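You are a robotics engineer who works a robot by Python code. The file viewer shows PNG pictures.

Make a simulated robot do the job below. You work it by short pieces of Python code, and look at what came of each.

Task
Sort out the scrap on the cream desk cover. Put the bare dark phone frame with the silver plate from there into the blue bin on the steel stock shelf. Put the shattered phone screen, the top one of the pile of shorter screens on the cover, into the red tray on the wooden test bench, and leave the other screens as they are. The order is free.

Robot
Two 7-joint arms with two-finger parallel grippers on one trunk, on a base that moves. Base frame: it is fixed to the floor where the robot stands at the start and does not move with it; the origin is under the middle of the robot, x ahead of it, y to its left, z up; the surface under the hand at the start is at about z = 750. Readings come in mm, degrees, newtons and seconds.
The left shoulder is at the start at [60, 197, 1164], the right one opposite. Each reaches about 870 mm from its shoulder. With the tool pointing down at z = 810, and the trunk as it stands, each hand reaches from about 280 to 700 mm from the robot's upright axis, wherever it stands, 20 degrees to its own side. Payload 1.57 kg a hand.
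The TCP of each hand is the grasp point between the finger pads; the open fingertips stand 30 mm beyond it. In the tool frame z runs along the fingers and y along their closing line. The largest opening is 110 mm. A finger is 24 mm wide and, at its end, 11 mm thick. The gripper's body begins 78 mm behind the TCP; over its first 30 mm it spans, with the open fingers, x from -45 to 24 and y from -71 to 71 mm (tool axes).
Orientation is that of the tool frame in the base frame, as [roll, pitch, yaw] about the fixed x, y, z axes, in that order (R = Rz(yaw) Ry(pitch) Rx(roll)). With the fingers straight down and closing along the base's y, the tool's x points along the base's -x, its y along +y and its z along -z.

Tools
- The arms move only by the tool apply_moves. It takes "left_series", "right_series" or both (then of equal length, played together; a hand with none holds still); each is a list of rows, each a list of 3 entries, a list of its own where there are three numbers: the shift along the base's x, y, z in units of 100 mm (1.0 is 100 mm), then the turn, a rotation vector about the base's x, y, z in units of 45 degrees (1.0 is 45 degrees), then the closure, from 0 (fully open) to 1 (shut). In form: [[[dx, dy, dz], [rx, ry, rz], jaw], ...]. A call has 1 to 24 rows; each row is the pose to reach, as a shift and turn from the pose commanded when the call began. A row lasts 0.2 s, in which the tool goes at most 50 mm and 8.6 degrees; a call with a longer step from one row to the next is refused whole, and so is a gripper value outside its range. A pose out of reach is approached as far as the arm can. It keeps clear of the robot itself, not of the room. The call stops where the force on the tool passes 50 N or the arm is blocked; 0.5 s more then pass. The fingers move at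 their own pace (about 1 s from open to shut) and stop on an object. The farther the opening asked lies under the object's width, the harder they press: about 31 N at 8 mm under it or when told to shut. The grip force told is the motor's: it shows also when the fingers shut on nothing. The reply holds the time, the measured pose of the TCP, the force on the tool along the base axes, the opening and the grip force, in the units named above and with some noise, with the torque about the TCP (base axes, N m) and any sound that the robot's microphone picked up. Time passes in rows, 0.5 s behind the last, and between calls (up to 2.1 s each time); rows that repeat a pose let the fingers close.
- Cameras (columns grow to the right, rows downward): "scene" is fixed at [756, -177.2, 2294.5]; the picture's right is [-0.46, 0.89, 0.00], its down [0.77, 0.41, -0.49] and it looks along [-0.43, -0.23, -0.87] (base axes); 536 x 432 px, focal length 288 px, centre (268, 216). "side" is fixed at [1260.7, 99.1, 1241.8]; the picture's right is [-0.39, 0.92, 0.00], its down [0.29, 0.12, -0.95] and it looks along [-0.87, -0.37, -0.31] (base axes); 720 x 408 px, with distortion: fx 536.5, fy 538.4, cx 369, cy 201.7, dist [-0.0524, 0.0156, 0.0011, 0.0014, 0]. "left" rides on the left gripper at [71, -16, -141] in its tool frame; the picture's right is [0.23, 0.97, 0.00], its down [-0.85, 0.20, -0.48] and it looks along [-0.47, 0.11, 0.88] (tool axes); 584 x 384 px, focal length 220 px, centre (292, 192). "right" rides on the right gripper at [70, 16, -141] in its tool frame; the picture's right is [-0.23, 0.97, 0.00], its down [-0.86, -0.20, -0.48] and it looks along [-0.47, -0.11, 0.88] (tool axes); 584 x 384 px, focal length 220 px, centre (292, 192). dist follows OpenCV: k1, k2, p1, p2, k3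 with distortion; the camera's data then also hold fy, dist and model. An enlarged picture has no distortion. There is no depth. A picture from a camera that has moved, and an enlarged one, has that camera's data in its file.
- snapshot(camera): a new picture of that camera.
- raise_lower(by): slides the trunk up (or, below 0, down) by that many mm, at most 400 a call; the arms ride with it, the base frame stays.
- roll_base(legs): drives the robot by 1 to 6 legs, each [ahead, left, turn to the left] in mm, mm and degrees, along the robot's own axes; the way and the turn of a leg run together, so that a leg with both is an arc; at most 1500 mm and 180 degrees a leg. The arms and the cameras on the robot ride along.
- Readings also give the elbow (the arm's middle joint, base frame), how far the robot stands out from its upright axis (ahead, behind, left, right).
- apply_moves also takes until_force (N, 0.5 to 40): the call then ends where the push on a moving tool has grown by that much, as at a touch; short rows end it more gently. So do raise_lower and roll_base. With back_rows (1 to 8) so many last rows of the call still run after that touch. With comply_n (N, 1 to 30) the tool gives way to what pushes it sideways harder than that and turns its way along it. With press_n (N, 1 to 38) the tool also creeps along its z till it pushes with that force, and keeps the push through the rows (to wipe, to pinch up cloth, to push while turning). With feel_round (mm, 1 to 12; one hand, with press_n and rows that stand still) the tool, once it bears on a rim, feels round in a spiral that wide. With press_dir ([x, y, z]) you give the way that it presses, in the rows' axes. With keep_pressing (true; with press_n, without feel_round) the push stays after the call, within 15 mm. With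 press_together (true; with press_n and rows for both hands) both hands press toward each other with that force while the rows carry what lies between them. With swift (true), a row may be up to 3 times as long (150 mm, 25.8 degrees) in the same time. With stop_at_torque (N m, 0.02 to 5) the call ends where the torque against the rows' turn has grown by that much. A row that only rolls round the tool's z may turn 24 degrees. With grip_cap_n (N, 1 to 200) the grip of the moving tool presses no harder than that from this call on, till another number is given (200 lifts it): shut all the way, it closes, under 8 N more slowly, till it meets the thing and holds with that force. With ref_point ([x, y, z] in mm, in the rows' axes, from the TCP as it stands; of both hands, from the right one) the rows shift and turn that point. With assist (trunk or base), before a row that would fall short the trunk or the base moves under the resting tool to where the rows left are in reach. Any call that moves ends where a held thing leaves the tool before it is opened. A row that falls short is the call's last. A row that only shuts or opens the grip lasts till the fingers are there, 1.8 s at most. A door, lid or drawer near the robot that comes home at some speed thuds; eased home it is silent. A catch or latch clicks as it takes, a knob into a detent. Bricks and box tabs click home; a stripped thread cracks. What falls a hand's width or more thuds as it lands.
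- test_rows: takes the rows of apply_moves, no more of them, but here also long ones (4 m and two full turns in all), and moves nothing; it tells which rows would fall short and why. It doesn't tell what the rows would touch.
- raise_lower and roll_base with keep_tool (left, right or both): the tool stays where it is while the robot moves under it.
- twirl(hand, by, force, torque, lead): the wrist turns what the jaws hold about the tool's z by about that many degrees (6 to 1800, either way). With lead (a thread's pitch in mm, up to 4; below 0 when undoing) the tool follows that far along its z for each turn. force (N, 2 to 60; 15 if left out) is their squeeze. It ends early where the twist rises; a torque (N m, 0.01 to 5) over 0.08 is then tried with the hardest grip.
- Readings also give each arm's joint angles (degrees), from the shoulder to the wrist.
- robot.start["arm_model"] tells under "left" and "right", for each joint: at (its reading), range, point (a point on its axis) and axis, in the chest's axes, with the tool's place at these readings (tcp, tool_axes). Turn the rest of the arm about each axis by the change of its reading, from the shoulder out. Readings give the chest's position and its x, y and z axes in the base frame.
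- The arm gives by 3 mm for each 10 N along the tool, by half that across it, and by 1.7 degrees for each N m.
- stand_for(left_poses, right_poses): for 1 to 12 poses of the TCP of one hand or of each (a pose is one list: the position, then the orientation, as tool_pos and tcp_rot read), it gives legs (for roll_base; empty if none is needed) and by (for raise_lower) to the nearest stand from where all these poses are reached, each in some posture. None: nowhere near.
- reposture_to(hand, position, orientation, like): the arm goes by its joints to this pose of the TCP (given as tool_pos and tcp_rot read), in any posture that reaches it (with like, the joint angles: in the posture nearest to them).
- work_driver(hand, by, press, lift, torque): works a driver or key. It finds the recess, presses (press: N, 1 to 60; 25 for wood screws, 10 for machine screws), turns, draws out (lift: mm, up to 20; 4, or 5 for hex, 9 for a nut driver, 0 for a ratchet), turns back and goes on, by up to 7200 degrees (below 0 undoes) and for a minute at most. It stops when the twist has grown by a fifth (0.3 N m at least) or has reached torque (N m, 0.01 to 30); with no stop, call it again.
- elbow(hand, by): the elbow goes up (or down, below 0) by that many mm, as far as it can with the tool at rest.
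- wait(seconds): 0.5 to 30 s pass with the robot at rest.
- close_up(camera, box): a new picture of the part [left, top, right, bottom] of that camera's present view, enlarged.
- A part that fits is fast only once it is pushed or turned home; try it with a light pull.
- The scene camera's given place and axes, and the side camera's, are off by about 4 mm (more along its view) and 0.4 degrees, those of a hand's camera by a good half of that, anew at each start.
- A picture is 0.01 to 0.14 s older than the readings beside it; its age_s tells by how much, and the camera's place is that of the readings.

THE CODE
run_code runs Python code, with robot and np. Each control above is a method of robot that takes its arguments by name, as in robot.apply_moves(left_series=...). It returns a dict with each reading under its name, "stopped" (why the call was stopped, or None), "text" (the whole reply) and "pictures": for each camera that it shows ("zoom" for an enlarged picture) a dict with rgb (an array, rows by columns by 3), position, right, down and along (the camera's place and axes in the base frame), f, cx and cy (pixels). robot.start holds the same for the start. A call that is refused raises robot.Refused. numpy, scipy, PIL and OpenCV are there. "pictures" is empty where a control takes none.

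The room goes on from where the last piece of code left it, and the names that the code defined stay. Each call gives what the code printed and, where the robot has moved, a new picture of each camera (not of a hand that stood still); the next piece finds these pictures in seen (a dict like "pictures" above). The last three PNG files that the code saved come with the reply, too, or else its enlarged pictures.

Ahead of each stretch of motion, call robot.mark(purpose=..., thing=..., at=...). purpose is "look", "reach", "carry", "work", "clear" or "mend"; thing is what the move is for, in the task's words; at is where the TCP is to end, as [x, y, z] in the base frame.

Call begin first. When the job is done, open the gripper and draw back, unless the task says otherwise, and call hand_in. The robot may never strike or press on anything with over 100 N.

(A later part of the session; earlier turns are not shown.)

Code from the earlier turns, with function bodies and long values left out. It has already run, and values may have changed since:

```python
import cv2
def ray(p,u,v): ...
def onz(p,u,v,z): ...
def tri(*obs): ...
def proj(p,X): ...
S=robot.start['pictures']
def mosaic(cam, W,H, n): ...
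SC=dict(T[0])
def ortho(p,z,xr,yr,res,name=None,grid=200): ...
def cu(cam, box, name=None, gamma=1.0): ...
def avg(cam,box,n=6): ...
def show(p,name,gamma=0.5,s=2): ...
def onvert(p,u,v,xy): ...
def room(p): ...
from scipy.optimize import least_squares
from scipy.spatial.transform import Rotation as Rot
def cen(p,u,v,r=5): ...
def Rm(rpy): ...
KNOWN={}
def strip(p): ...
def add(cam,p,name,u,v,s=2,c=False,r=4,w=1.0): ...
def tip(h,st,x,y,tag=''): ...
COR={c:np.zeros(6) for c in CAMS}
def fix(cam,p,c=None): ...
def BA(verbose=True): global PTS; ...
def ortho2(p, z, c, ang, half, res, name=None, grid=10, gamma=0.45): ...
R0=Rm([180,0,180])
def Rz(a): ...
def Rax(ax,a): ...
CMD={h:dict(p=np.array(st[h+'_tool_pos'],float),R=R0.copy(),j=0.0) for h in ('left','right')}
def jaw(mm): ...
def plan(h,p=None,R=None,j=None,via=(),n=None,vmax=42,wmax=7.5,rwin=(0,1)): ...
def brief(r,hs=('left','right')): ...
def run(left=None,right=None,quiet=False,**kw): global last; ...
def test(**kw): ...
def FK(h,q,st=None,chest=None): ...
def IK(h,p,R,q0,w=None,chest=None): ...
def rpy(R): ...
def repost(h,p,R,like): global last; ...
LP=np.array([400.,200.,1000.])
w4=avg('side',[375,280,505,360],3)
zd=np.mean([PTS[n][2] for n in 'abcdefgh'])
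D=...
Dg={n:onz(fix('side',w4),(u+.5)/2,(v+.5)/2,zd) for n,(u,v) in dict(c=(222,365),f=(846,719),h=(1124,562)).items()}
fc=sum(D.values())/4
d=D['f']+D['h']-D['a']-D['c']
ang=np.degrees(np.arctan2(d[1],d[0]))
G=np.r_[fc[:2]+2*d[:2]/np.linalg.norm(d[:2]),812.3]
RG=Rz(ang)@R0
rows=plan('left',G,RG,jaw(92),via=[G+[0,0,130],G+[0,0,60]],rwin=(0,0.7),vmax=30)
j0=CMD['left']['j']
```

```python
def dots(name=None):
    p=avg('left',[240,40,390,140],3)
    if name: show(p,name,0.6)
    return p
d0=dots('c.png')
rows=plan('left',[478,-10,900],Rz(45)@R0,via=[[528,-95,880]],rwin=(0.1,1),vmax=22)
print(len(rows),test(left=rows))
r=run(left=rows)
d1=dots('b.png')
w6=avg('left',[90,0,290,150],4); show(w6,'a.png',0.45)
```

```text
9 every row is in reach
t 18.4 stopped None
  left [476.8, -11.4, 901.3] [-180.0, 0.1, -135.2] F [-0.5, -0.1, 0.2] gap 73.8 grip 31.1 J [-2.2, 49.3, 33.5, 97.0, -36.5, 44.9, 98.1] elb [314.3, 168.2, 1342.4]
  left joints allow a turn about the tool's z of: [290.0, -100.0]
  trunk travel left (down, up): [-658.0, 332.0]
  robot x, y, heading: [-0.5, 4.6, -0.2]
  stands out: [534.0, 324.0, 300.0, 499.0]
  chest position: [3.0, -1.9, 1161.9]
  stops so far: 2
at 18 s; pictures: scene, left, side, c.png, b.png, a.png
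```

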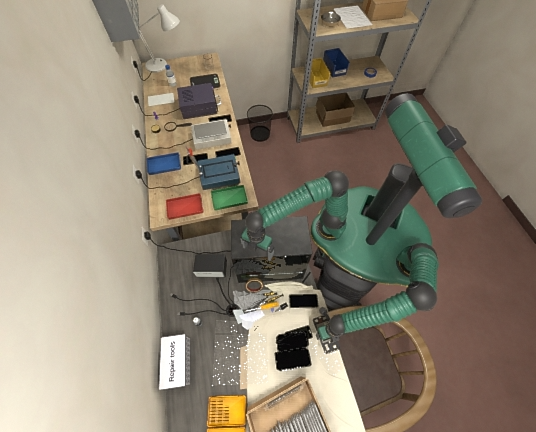

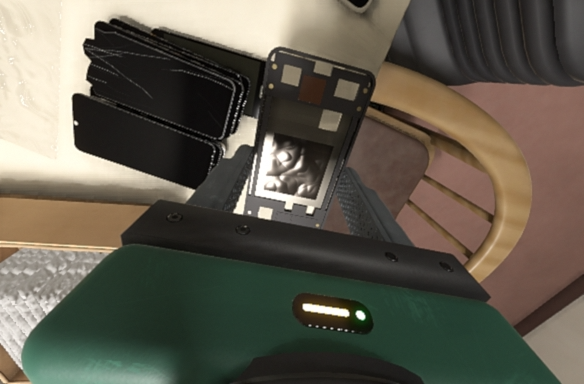

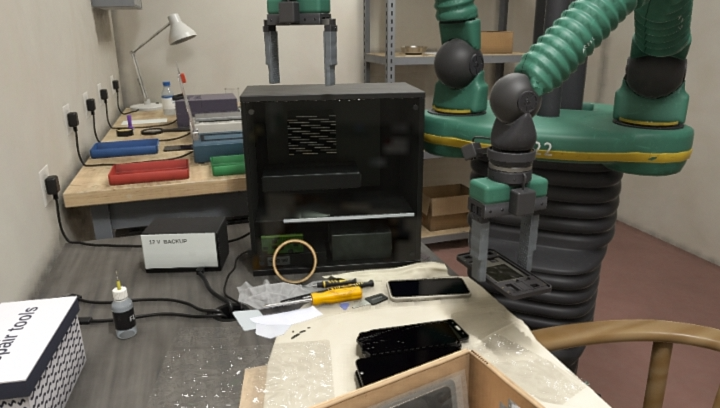

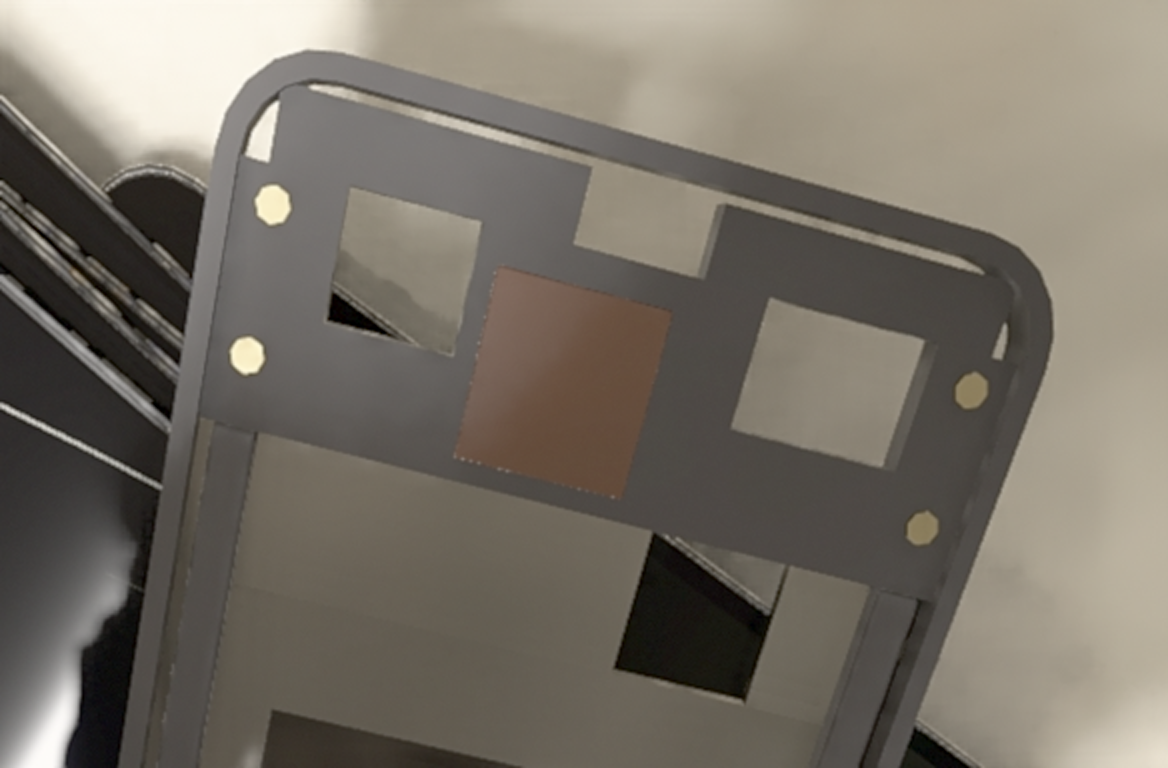

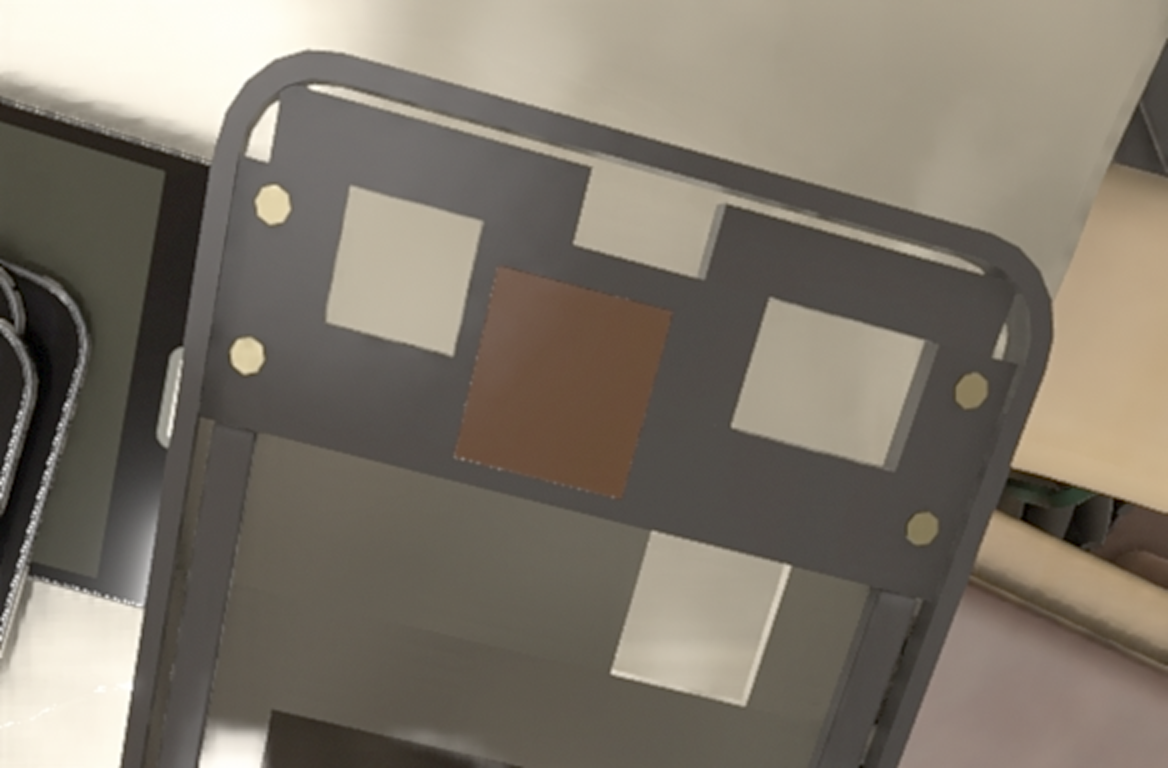

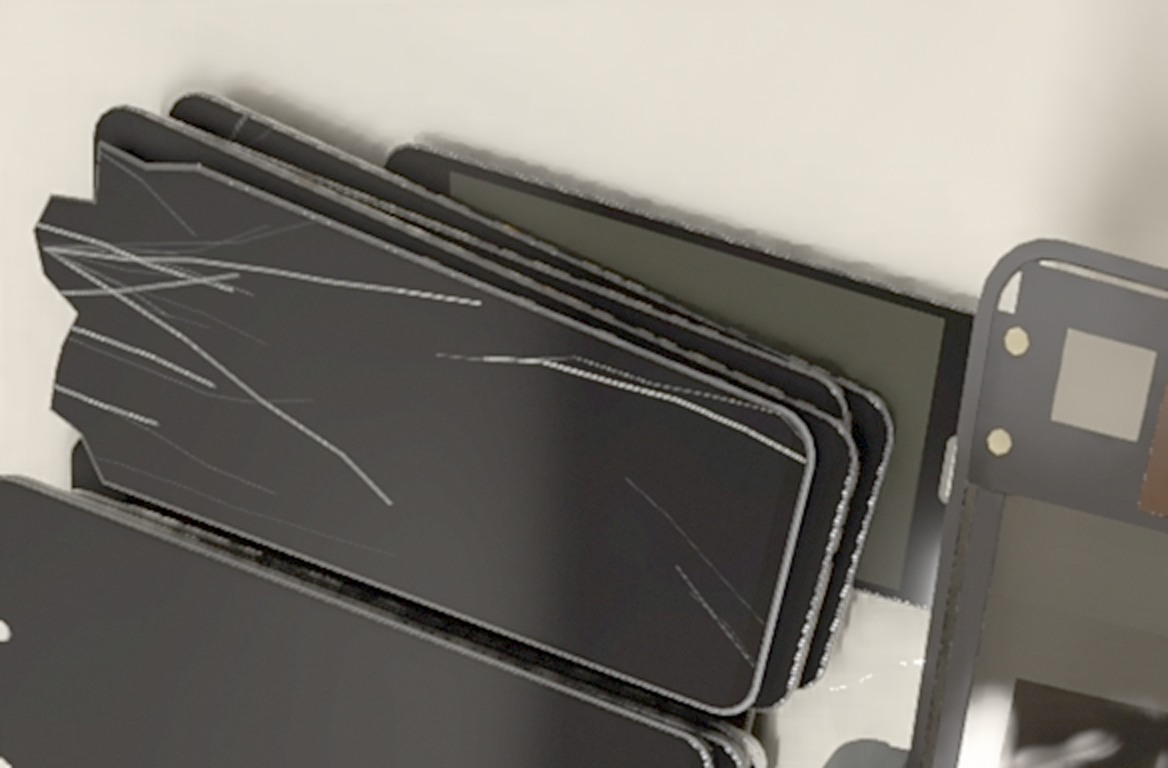

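```python
w1=avg('scene',[270,318,320,374],8)
w2=avg('side',[350,312,475,385],8)
w3=avg('right',[395,110,475,190],6)
w7=avg('left',[60,10,270,200],6)
SC0=np.array([563.,-140.]); SA=124.0
ortho2(fix('scene',w1),781,SC0,SA,(110,80),0.2,'a.png',gamma=0.4)
ortho2(fix('left',w7),781,SC0,SA,(110,80),0.2,'b.png',gamma=0.4)
show(w2,'c.png',0.35)
```

```text
at 18 s; pictures: a.png, b.png, c.png
```

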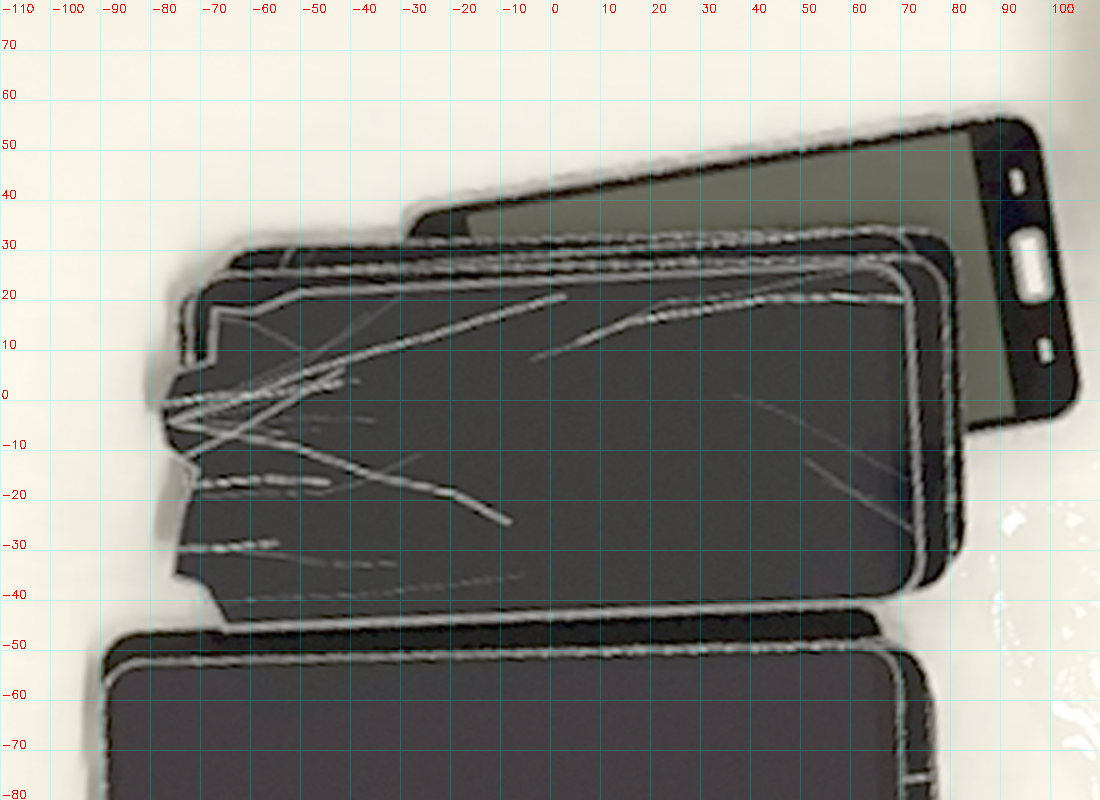

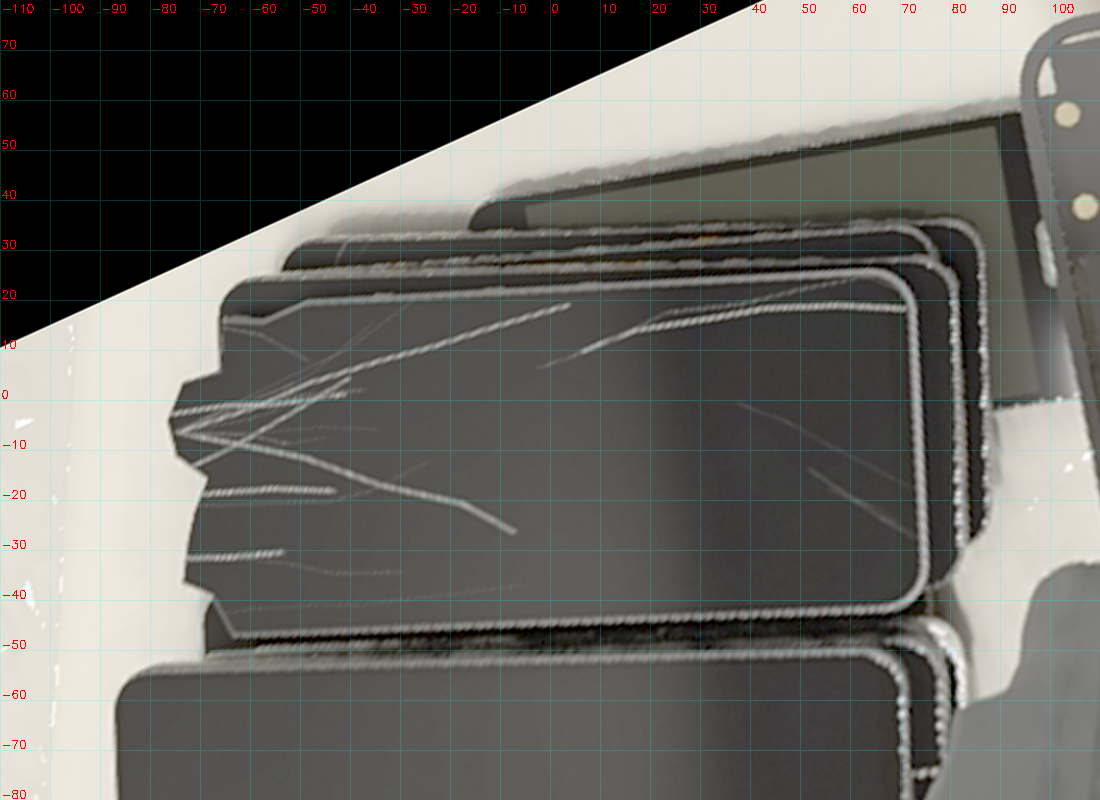

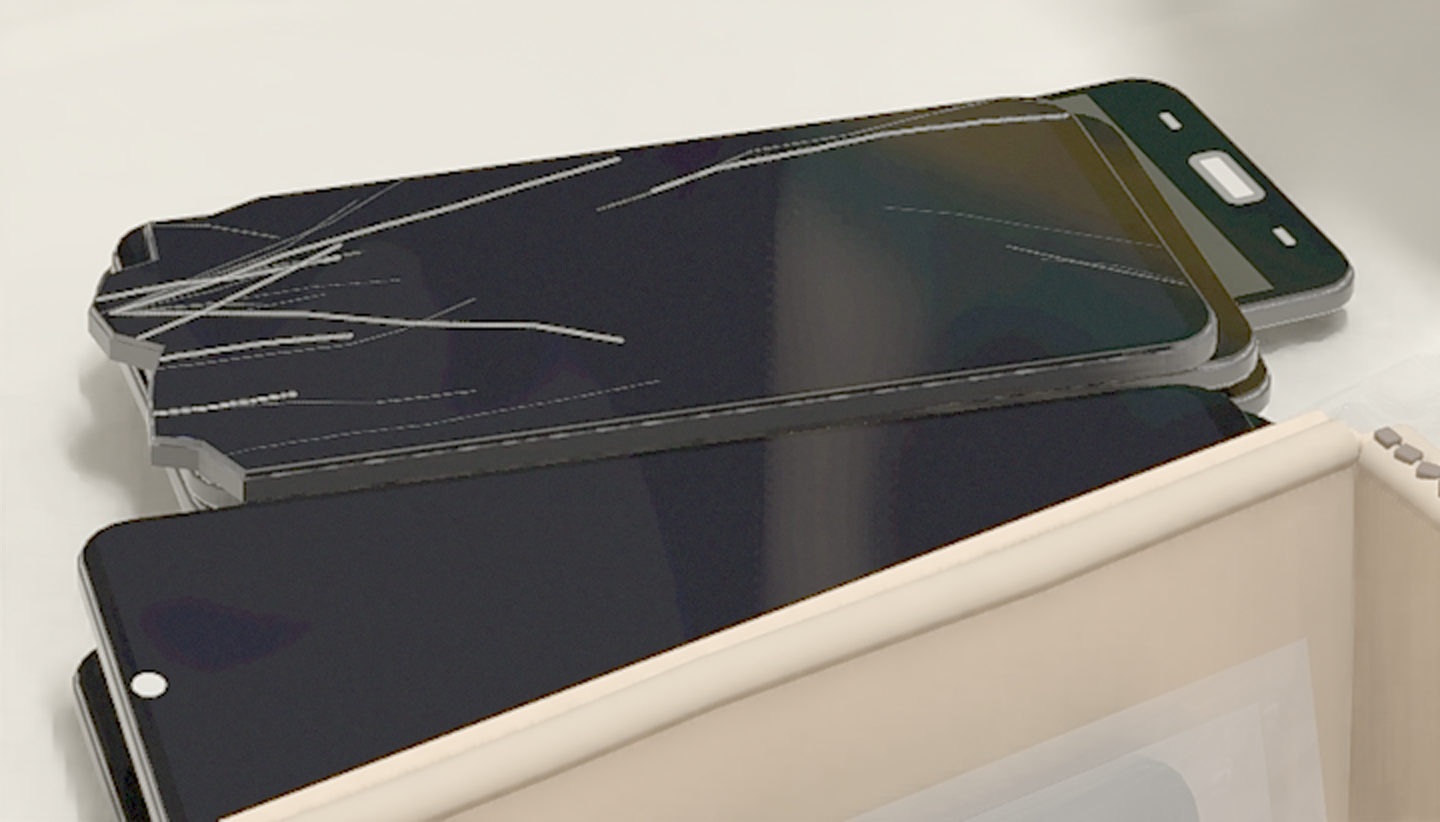

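```python
ortho2(fix('side',w2),781,SC0,SA,(110,80),0.2,'a.png',gamma=0.4)
ortho2(fix('right',w3),781,SC0,SA,(110,80),0.2,'b.png',gamma=0.4)
def sv(a): a=np.radians(a); return np.array([np.cos(a),np.sin(a),0.])
SA2=126.5; es=sv(SA2); et=sv(SA2+90)
SCc=np.r_[SC0,0]+sv(SA)*0.0+sv(SA+90)*(-10.3); print(SCc)
def SP(s,t,z): return SCc+s*es+t*et+[0,0,z]
ortho2(fix('scene',w1),781,SCc,SA2,(110,80),0.2,'c.png',gamma=0.4)
RS=Rz(SA2-180)@R0
SCf=fix('scene',SC); Sd=fix('side',S['side'])
case=np.array([tri((SCf,*a),(Sd,*b))[0] for a,b in (((925,1033),(241,97)),((1249,1014),(425,93)),((1228,866),(406,83)),((925,880),(246,86)))]); print(case)
def dbox(p,poly,ztop):
    d=-cv2.pointPolygonTest(poly[:,:2].astype(np.float32),(float(p[0]),float(p[1])),True); dz=p[2]-ztop
    return np.hypot(max(d,0),max(dz,0)) if max(d,dz)>0 else max(d,dz)
def armclear(h,q):
    _,_,P=FK(h,q); return min(dbox(a+(b-a)*t,case,1120)-rad for a,b,rad in ((P[1],P[3],53),(P[3],P[5],46)) for t in np.linspace(0.2,1,17))
for p in (SP(-95,3,808),SP(-45,3,808),SP(98,0,800),np.array([560,-290,1050.])):
    for j3 in (0,20,40,60):
        qq,e=IK('right',p,RS,[0,60,j3,60,-j3,50,0],w=[.001,.001,1,.001,.001,.001,.001]); print(p,qq,round(e,2),FK('right',qq)[2][3],round(armclear('right',qq)))
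```

```text
[ 571.5 -134.2    0. ]
[[ 432.4 -518.7 1117.5]
 [ 248.  -217.3 1116.9]
 [  89.1 -312.9 1117.7]
 [ 272.6 -618.7 1118. ]]
[ 625.6 -212.4  808. ] [ 1.5 72.1 -0.  58.4  0.  49.5 52. ] 0.0 [ 367.3 -205.4 1224.7] 27
[ 625.6 -212.4  808. ] [ 11.3  73.7  20.   58.4 -24.8  51.6  64. ] 0.0 [ 364.9 -245.5 1217.9] 19
[ 625.6 -212.4  808. ] [ 20.1  78.7  40.   58.4 -48.3  57.5  73.8] 0.0 [ 359.8 -282.4 1197.2] 6
[ 625.6 -212.4  808. ] [ 27.   86.8  60.   58.4 -70.3  66.7  79.9] 0.0 [ 352.2 -310.9 1162.6] -10
[ 595.9 -172.2  808. ] [-2.7 66.6 -0.  70.5  0.  42.8 56.2] 0.0 [ 359.8 -183.2 1253.7] 44
[ 595.9 -172.2  808. ] [  8.9  68.5  20.   70.6 -26.5  45.4  71.5] 0.0 [ 360.4 -231.9 1245.7] 33
[ 595.9 -172.2  808. ] [ 19.5  74.3  40.   70.6 -51.   52.7  83.6] 0.0 [ 357.3 -278.2 1220.7] 17
[ 595.9 -172.2  808. ] [ 28.   84.2  60.   70.6 -73.2  64.2  90.7] 0.0 [ 349.9 -315.9 1176.6] -4
[513.2 -55.5 800. ] [-17.4  59.3  -0.   89.9   0.   30.8  70.9] 0.0 [ 333.1 -111.8 1290.7] 68
[513.2 -55.5 800. ] [ -3.   61.6  20.   89.9 -32.2  34.4  93.8] 0.0 [ 348.9 -169.9 1281.4] 56
[513.2 -55.5 800. ] [ 10.5  68.7  40.   89.9 -58.6  44.5 109.5] 0.0 [ 359.3 -229.  1250.6] 35
[513.2 -55.5 800. ] [ 21.6  81.6  60.   89.9 -80.3  60.4 116.9] 0.0 [ 360.4 -282.8 1190.8] 4
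[ 560. -290. 1050.] [10.5 36.3 -0.  78.8  0.  64.9 43. ] 0.0 [ 269.9 -236.  1392.3] 70
[ 560. -290. 1050.] [ 23.5  37.7  20.   78.9 -13.2  65.8  51.6] 0.0 [ 264.2 -272.1 1388.4] 66
[ 560. -290. 1050.] [ 35.4  42.1  40.   78.9 -27.5  68.9  60.6] 0.0 [ 260.4 -310.9 1375.2] 60
[ 560. -290. 1050.] [ 45.1  50.4  60.   78.9 -43.7  75.2  69.9] 0.0 [ 259.9 -352.9 1347.2] 51
at 18 s; pictures: a.png, b.png, c.png
```

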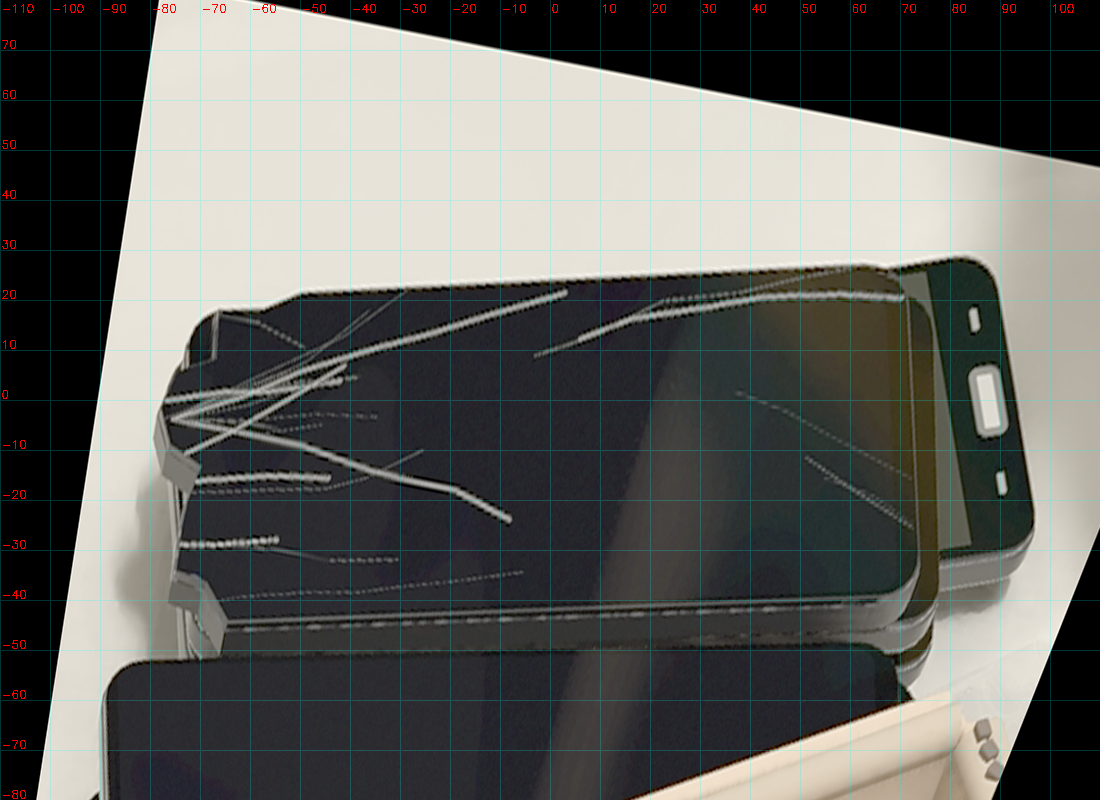

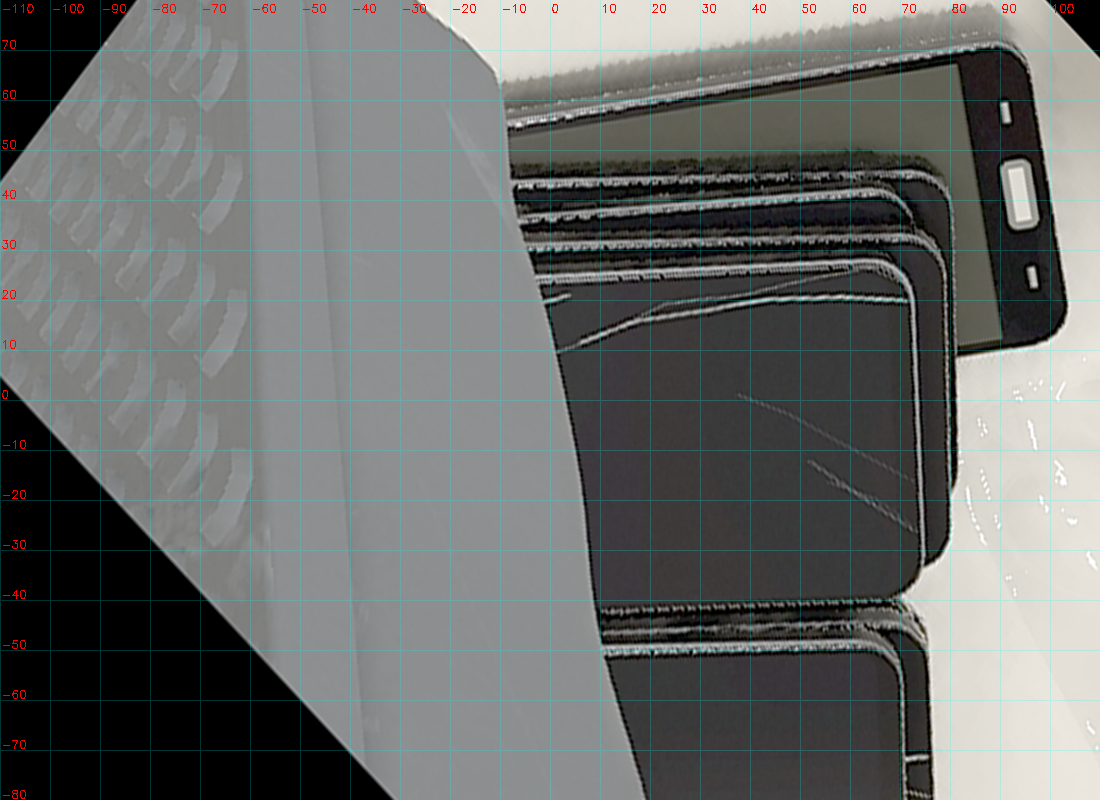

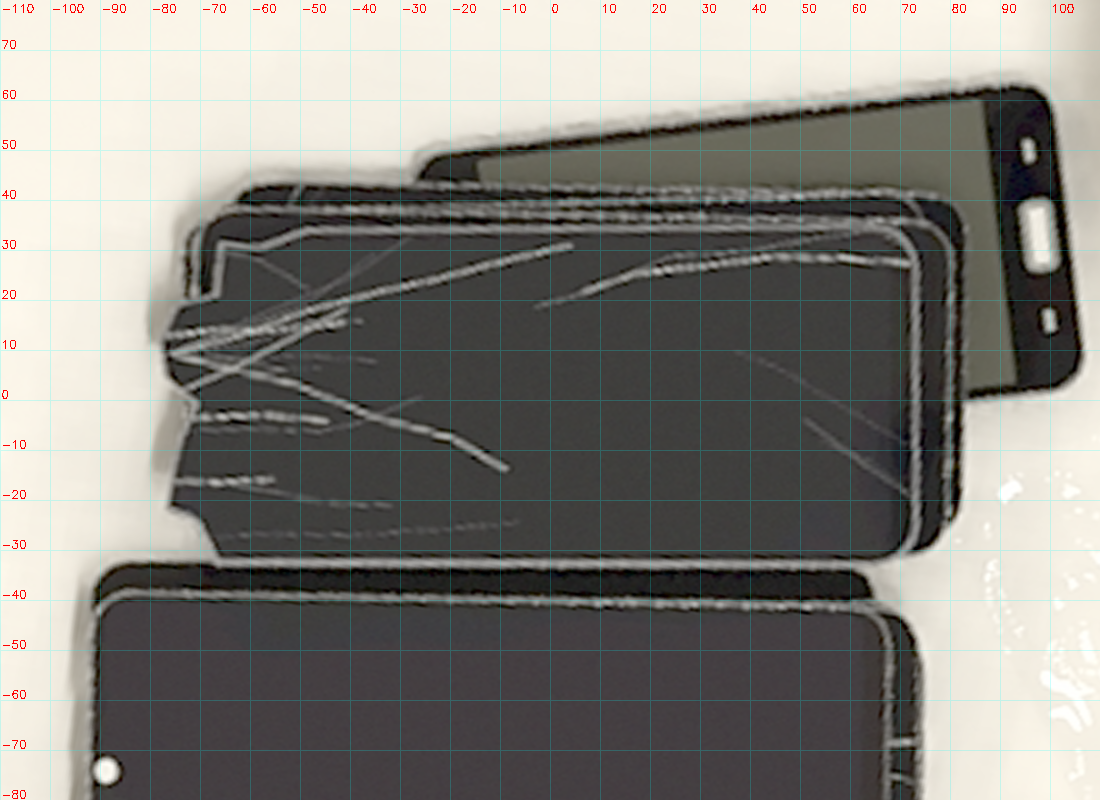

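```python
LP=np.array([210.,450.,1130.])
robot.mark(purpose='carry',thing='bare dark phone frame with the silver plate',at=LP.tolist())
r=robot.raise_lower(by=70); last=r; brief(r)
def sync(r,hs=('left','right')):
    for h in hs:
        CMD[h]['p']=np.array(r[h+'_tool_pos'],float); CMD[h]['R']=Rm(r[h+'_tcp_rot'])
sync(r)
P0=SP(-97,-5,808)
rl=plan('left',LP,R0,via=[[440,260,1060]],n=20)
rr=plan('right',P0+[0,0,22],RS,jaw(19),via=[[590,-260,1237],P0+[0,0,220]],n=20,rwin=(0,0.8))
print(test(left=rl,right=rr))
for rows in (rl,rr): print(np.max(np.linalg.norm(np.diff([x[0] for x in rows],axis=0),axis=1)))
for x in rr:
    p=CMD['right']['p']+100*np.array(x[0]); R=Rot.from_rotvec(np.radians(45*np.array(x[1]))).as_matrix()@CMD['right']['R']
    qq,e=IK('right',p,R,[0,60,40,60,-40,50,0],w=[.001,.001,1,.001,.001,.001,.001])
    print(p,round(x[2],2),round(armclear('right',qq)),round(min(dbox(p+R@np.array(k),case,1120) for k in ([0,70,30],[0,-70,30],[95,20,-125]))))
```

```text
t 19.8 stopped None
  left [476.9, -11.7, 969.7] [179.9, 0.1, -135.0] F [-0.5, 0.6, 0.3] gap 73.8 grip 31.5 J [-2.3, 49.4, 33.5, 96.8, -36.4, 45.0, 98.1] elb [314.3, 165.2, 1409.4]
  right [359.9, -428.0, 1237.0] [179.8, 0.0, -180.0] F [-0.1, -0.4, -0.1] gap 110.0 grip 0.0 J [27.6, 6.3, -11.0, 100.6, 1.3, 73.3, -38.9] elb [118.7, -237.3, 1537.7]
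  trunk travel left (down, up): [-728.0, 262.0]
  robot x, y, heading: [-0.5, 4.6, -0.2]
  stands out: [534.0, 324.0, 300.0, 499.0]
  chest position: [3.2, -2.3, 1231.8]
  stops so far: 2
every row is in reach
0.3798209518632517
0.4387977077314476
[ 363.4 -425.4 1237. ] 0.01 146 87
[ 374.1 -417.6 1236.9] 0.03 145 87
[ 391.8 -404.7 1236.5] 0.07 144 86
[ 416.5 -386.5 1235.2] 0.13 142 86
[ 448.2 -363.1 1232.3] 0.21 139 95
[ 483.1 -337.1 1226.8] 0.29 135 116
[ 517.5 -311.2 1218.2] 0.37 130 143
[ 550.7 -285.8 1205. ] 0.46 125 173
[ 581.1 -261.7 1184.7] 0.54 120 203
[ 604.5 -241.8 1153.9] 0.62 115 228
[ 615.3 -230.3 1113.1] 0.7 111 241
[ 621.6 -222.9 1070.3] 0.79 107 249
[ 626.1 -217.7 1027. ] 0.83 102 254
[ 629.2 -214.   983.4] 0.83 97 257
[ 631.3 -211.5  939.7] 0.83 89 260
[ 632.5 -210.1  900.2] 0.83 80 262
[ 633.  -209.5  869.5] 0.83 70 263
[ 633.2 -209.3  847.6] 0.83 61 263
[ 633.3 -209.2  834.4] 0.83 55 263
[ 633.3 -209.2  830. ] 0.83 52 263
at 20 s; pictures: scene, right, left, side
```

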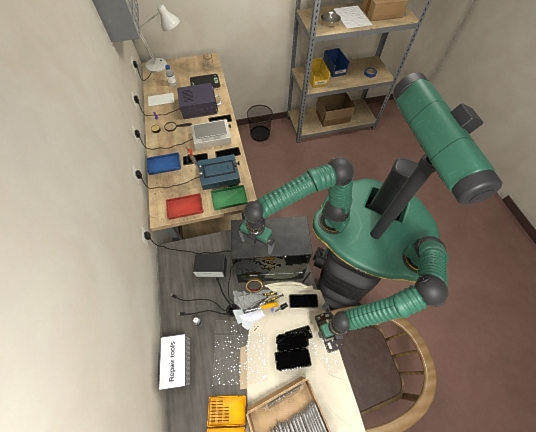

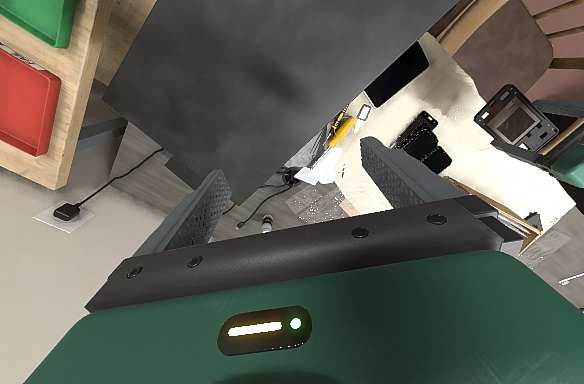

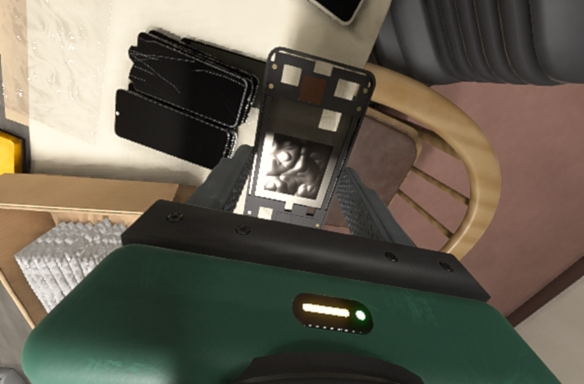

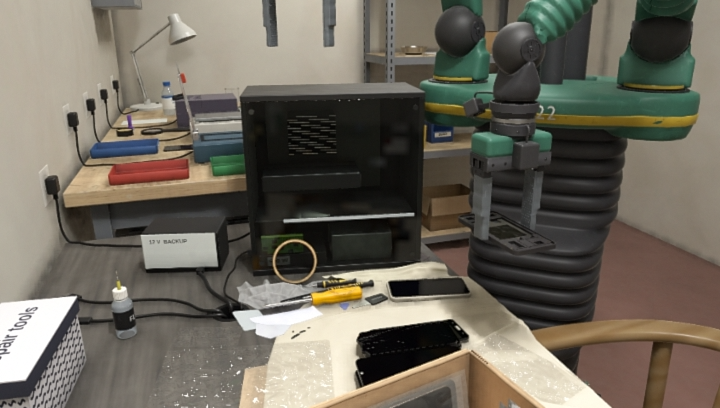

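```python
zbs=avg('side',[385,105,495,168],3); show(zbs,'c.png',0.7)
robot.mark(purpose='reach',thing='shattered phone screen',at=P0.tolist())
r=run(left=rl,right=rr)
s3=r
v1=avg('side',[310,300,430,385],3); show(v1,'a.png',0.45)
v2=avg('right',[150,0,430,230],3); show(v2,'b.png',0.45)
for x,y in ((-1,-1),(1,-1),(-1,1),(1,1)):
    n=tip('right',r,x,y,'3'); print(n,KNOWN[n],2*proj(fix('side',v1),KNOWN[n]),2*proj(fix('right',v2),KNOWN[n]))
print(CMD['right']['p'], v2['position']-Rm(r['right_tcp_rot'])@[70,16,-141])
```

```text
t 25.0 stopped None
  left [211.7, 449.8, 1130.9] [179.9, 0.0, 179.8] F [0.0, 0.4, -1.0] gap 73.8 grip 31.3 J [110.3, -1.4, 50.2, 130.4, 1.4, 50.3, -61.2] elb [81.2, 220.8, 1541.0]
  right [631.5, -207.6, 830.6] [-179.8, -0.1, 126.5] F [-0.4, -0.1, 0.5] gap 18.8 grip 0.0 J [-2.0, 80.4, -7.2, 50.1, 9.3, 50.0, 48.3] elb [369.9, -191.0, 1249.5]
  left joints allow a turn about the tool's z of: [110.0, -230.0]
  right joints allow a turn about the tool's z of: [140.0, -240.0]
  trunk travel left (down, up): [-728.0, 262.0]
  robot x, y, heading: [-0.5, 4.6, -0.2]
  stands out: [692.0, 325.0, 506.0, 288.0]
  chest position: [3.1, 0.8, 1231.0]
  stops so far: 2
right3_-1_-1 [ 630.3 -223.   800.6] [419.7 317.3] [558.9 605.7]
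right3_1_-1 [ 616.4 -204.2  800.7] [565.3 298.1] [535.4 521. ]
right3_-1_1 [ 646.4 -211.1  800.5] [442.9 386.5] [635.2 589.9]
right3_1_1 [ 632.5 -192.3  800.6] [591.6 366.4] [616.1 503.2]
[ 633.3 -209.2  830. ] [ 632.3 -206.8  832.8]
at 25 s; pictures: scene, right, left, side, c.png, a.png, b.png
```

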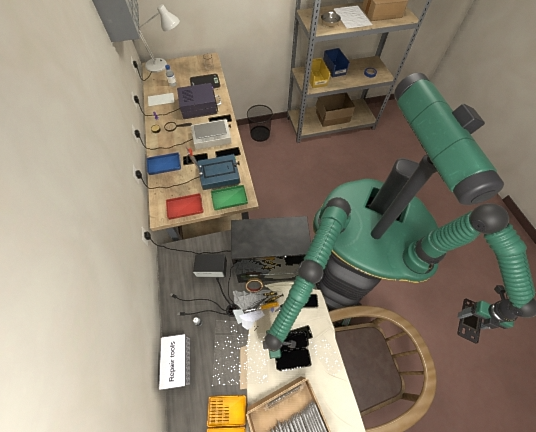

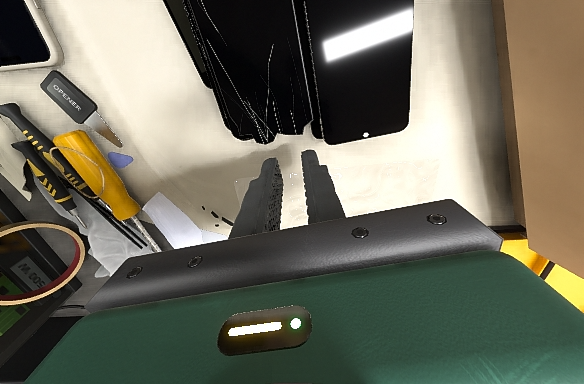

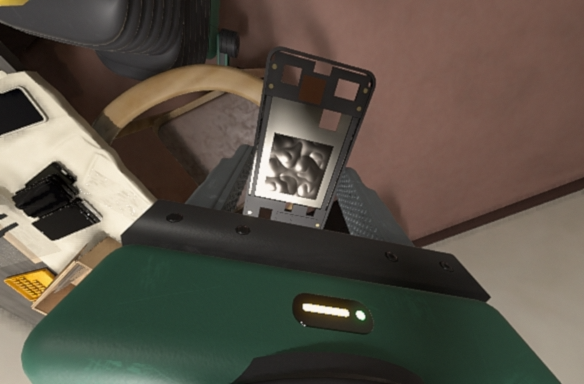

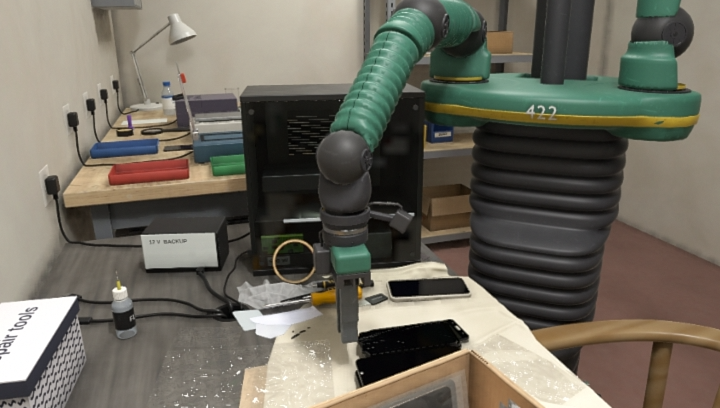

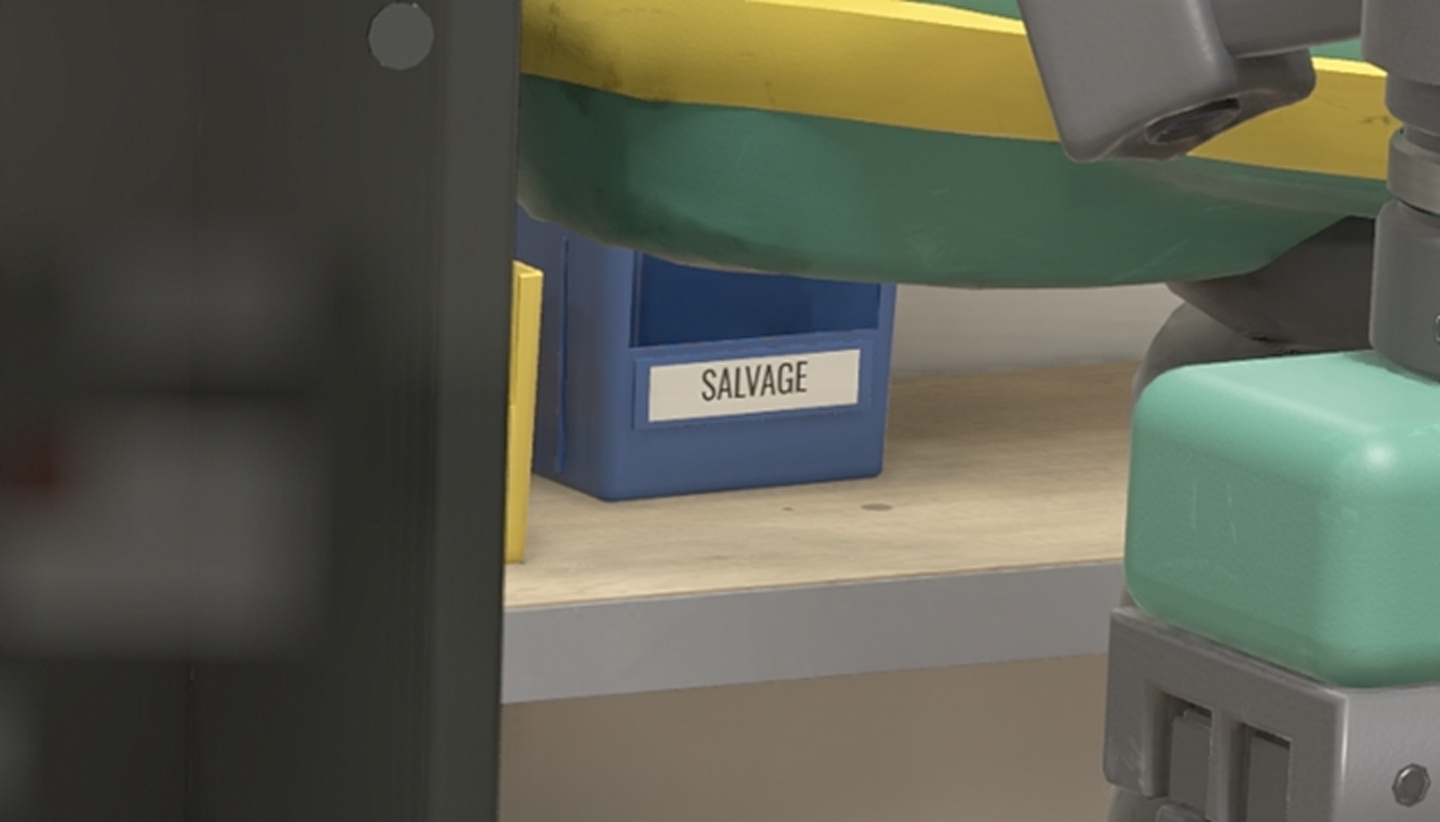

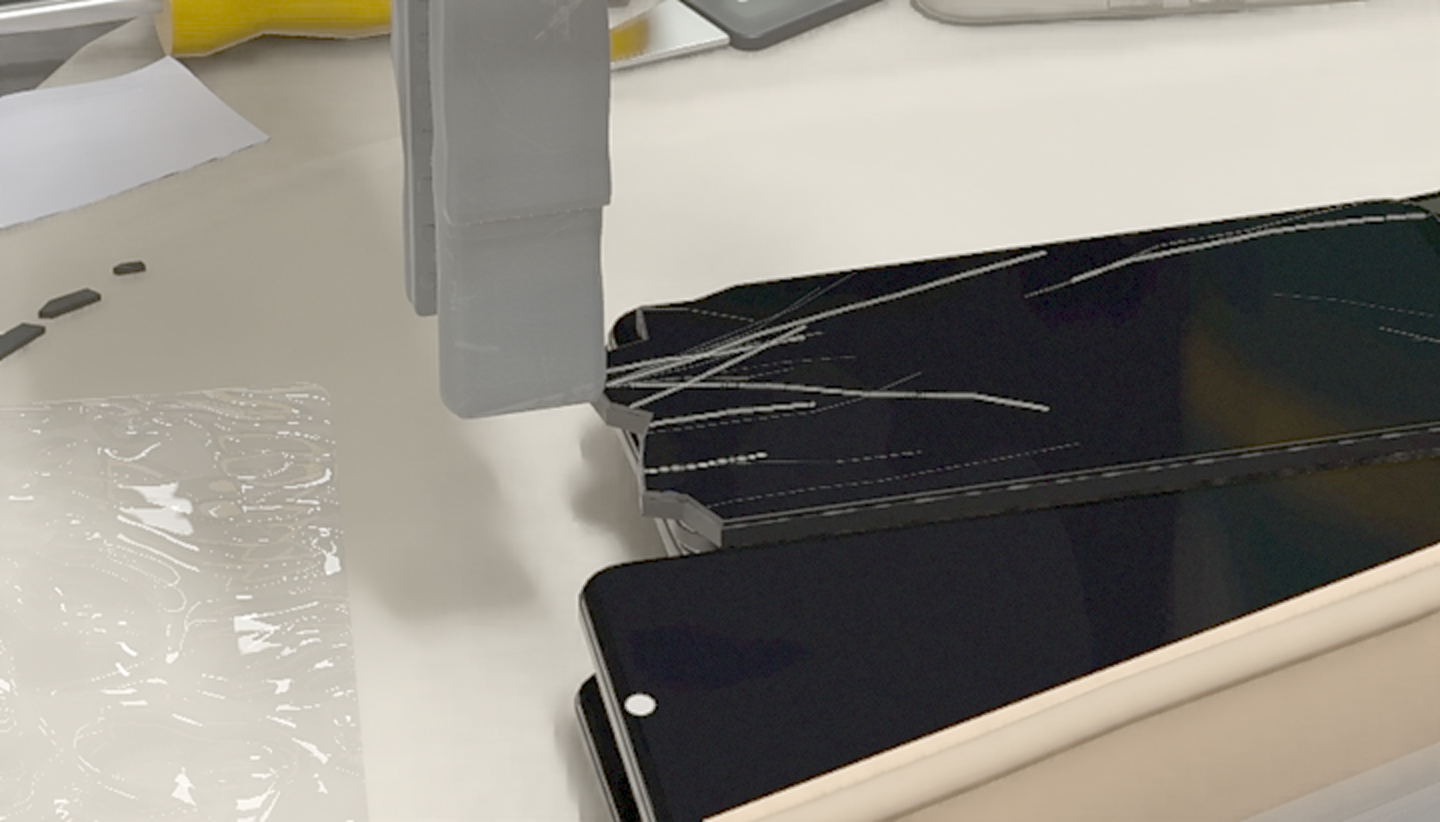

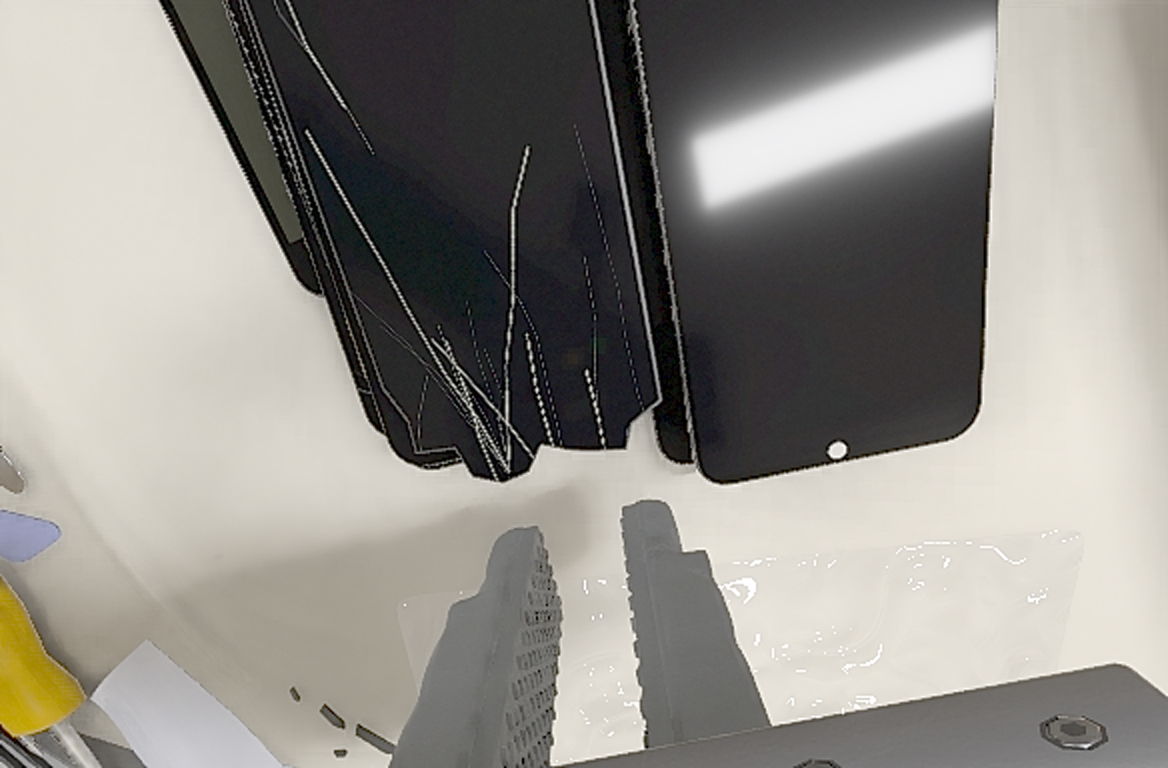

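```python
ZS=781.3
fe={'c1':((1048,408),(528,147)),'c2':((1046,253),(307,129)),'c3':((814,404),(529,335)),'c4':((766,455),(588,370)),'hole':((640,705),(838,449)),'c5':((1026,296),(373,153))}
W={n:onz(fix('side',v1),(a[0]+.5)/2,(a[1]+.5)/2,ZS) for n,(a,b) in fe.items()}
def pnp(cam,p,pts,uv,sig=(3,3,3,.25,.25,.25)):
    def f(c): 
        q=fix(cam,p,COR[cam]+c); return np.r_[np.concatenate([proj(q,X)-np.array(u) for X,u in zip(pts,uv)])/0.6,c/np.array(sig)]
    s=least_squares(f,np.zeros(6)); print('pnp',np.round(s.x,2).tolist(),s.fun[:-6]); return fix(cam,p,COR[cam]+s.x)
q2=pnp('right',v2,list(W.values()),[(np.array(b)+.5)/2 for a,b in fe.values()])
Rr=Rm(s3['right_tcp_rot']); g=s3['right_finger_gap']/2+0.6
ob=[(fix('side',v1),(-11.7,-g,30),(420,316)),(q2,(11.7,-g,30),(538,527)),(q2,(11.7,g,30),(623,505))]
s=least_squares(lambda p:np.concatenate([proj(c,p+Rr@np.array(k))-(np.array(u)+.5)/2 for c,k,u in ob]),s3['right_tool_pos']); print(s.x,s.fun, s3['right_tool_pos'])
print('s,t',(s.x-SCc)@es,(s.x-SCc)@et)
ortho2(q2,ZS,SCc,SA2,(110,80),0.2,'a.png',gamma=0.4);
```

```text
pnp [1.39, -0.85, 2.42, -0.06, 0.1, 0.15] [-0.  -1.2  0.4  0.6 -0.9 -0.3 -0.  -0.2  0.   0.8  0.4  0.4]
[ 634.3 -206.2  832.8] [-0.6 -0.3  0.6 -1.4 -0.5  0.4] [631.5, -207.6, 830.6]
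s,t -95.20722255972522 -7.658461056132878
at 25 s; pictures: a.png
```

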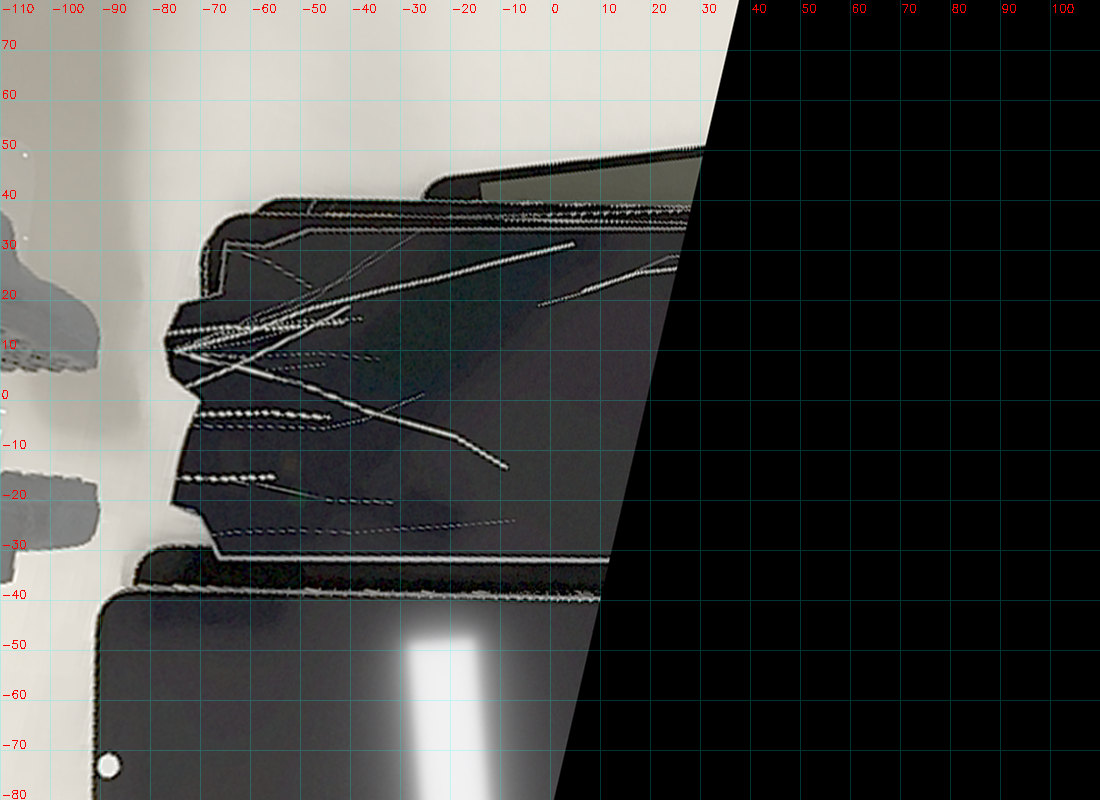

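```python
r=run(right=plan('right',CMD['right']['p']+[0,0,-24.2]+3*et+2*es,n=3))
s4=r
v1=avg('side',[310,300,430,385],3); show(v1,'a.png',0.45)
v2=avg('right',[150,0,430,230],3); show(v2,'b.png',0.45)
print(CMD['right']['p'], v2['position']-Rm(r['right_tcp_rot'])@[70,16,-141])
```

```text
t 26.0 stopped None
  right [629.4, -208.1, 807.3] [-179.8, -0.1, 126.5] F [0.4, -0.4, -0.2] gap 18.8 grip 0.0 J [-1.8, 84.0, -7.1, 47.7, 9.4, 48.9, 48.3] elb [370.3, -190.6, 1228.2]
  right joints allow a turn about the tool's z of: [140.0, -240.0]
  trunk travel left (down, up): [-728.0, 262.0]
  robot x, y, heading: [-0.5, 4.6, -0.2]
  stands out: [689.0, 325.0, 506.0, 288.0]
  chest position: [3.2, 0.9, 1231.0]
  stops so far: 2
[ 629.7 -209.4  805.8] [ 630.1 -206.3  807.1]
at 26 s; pictures: scene, right, side, a.png, b.png
```

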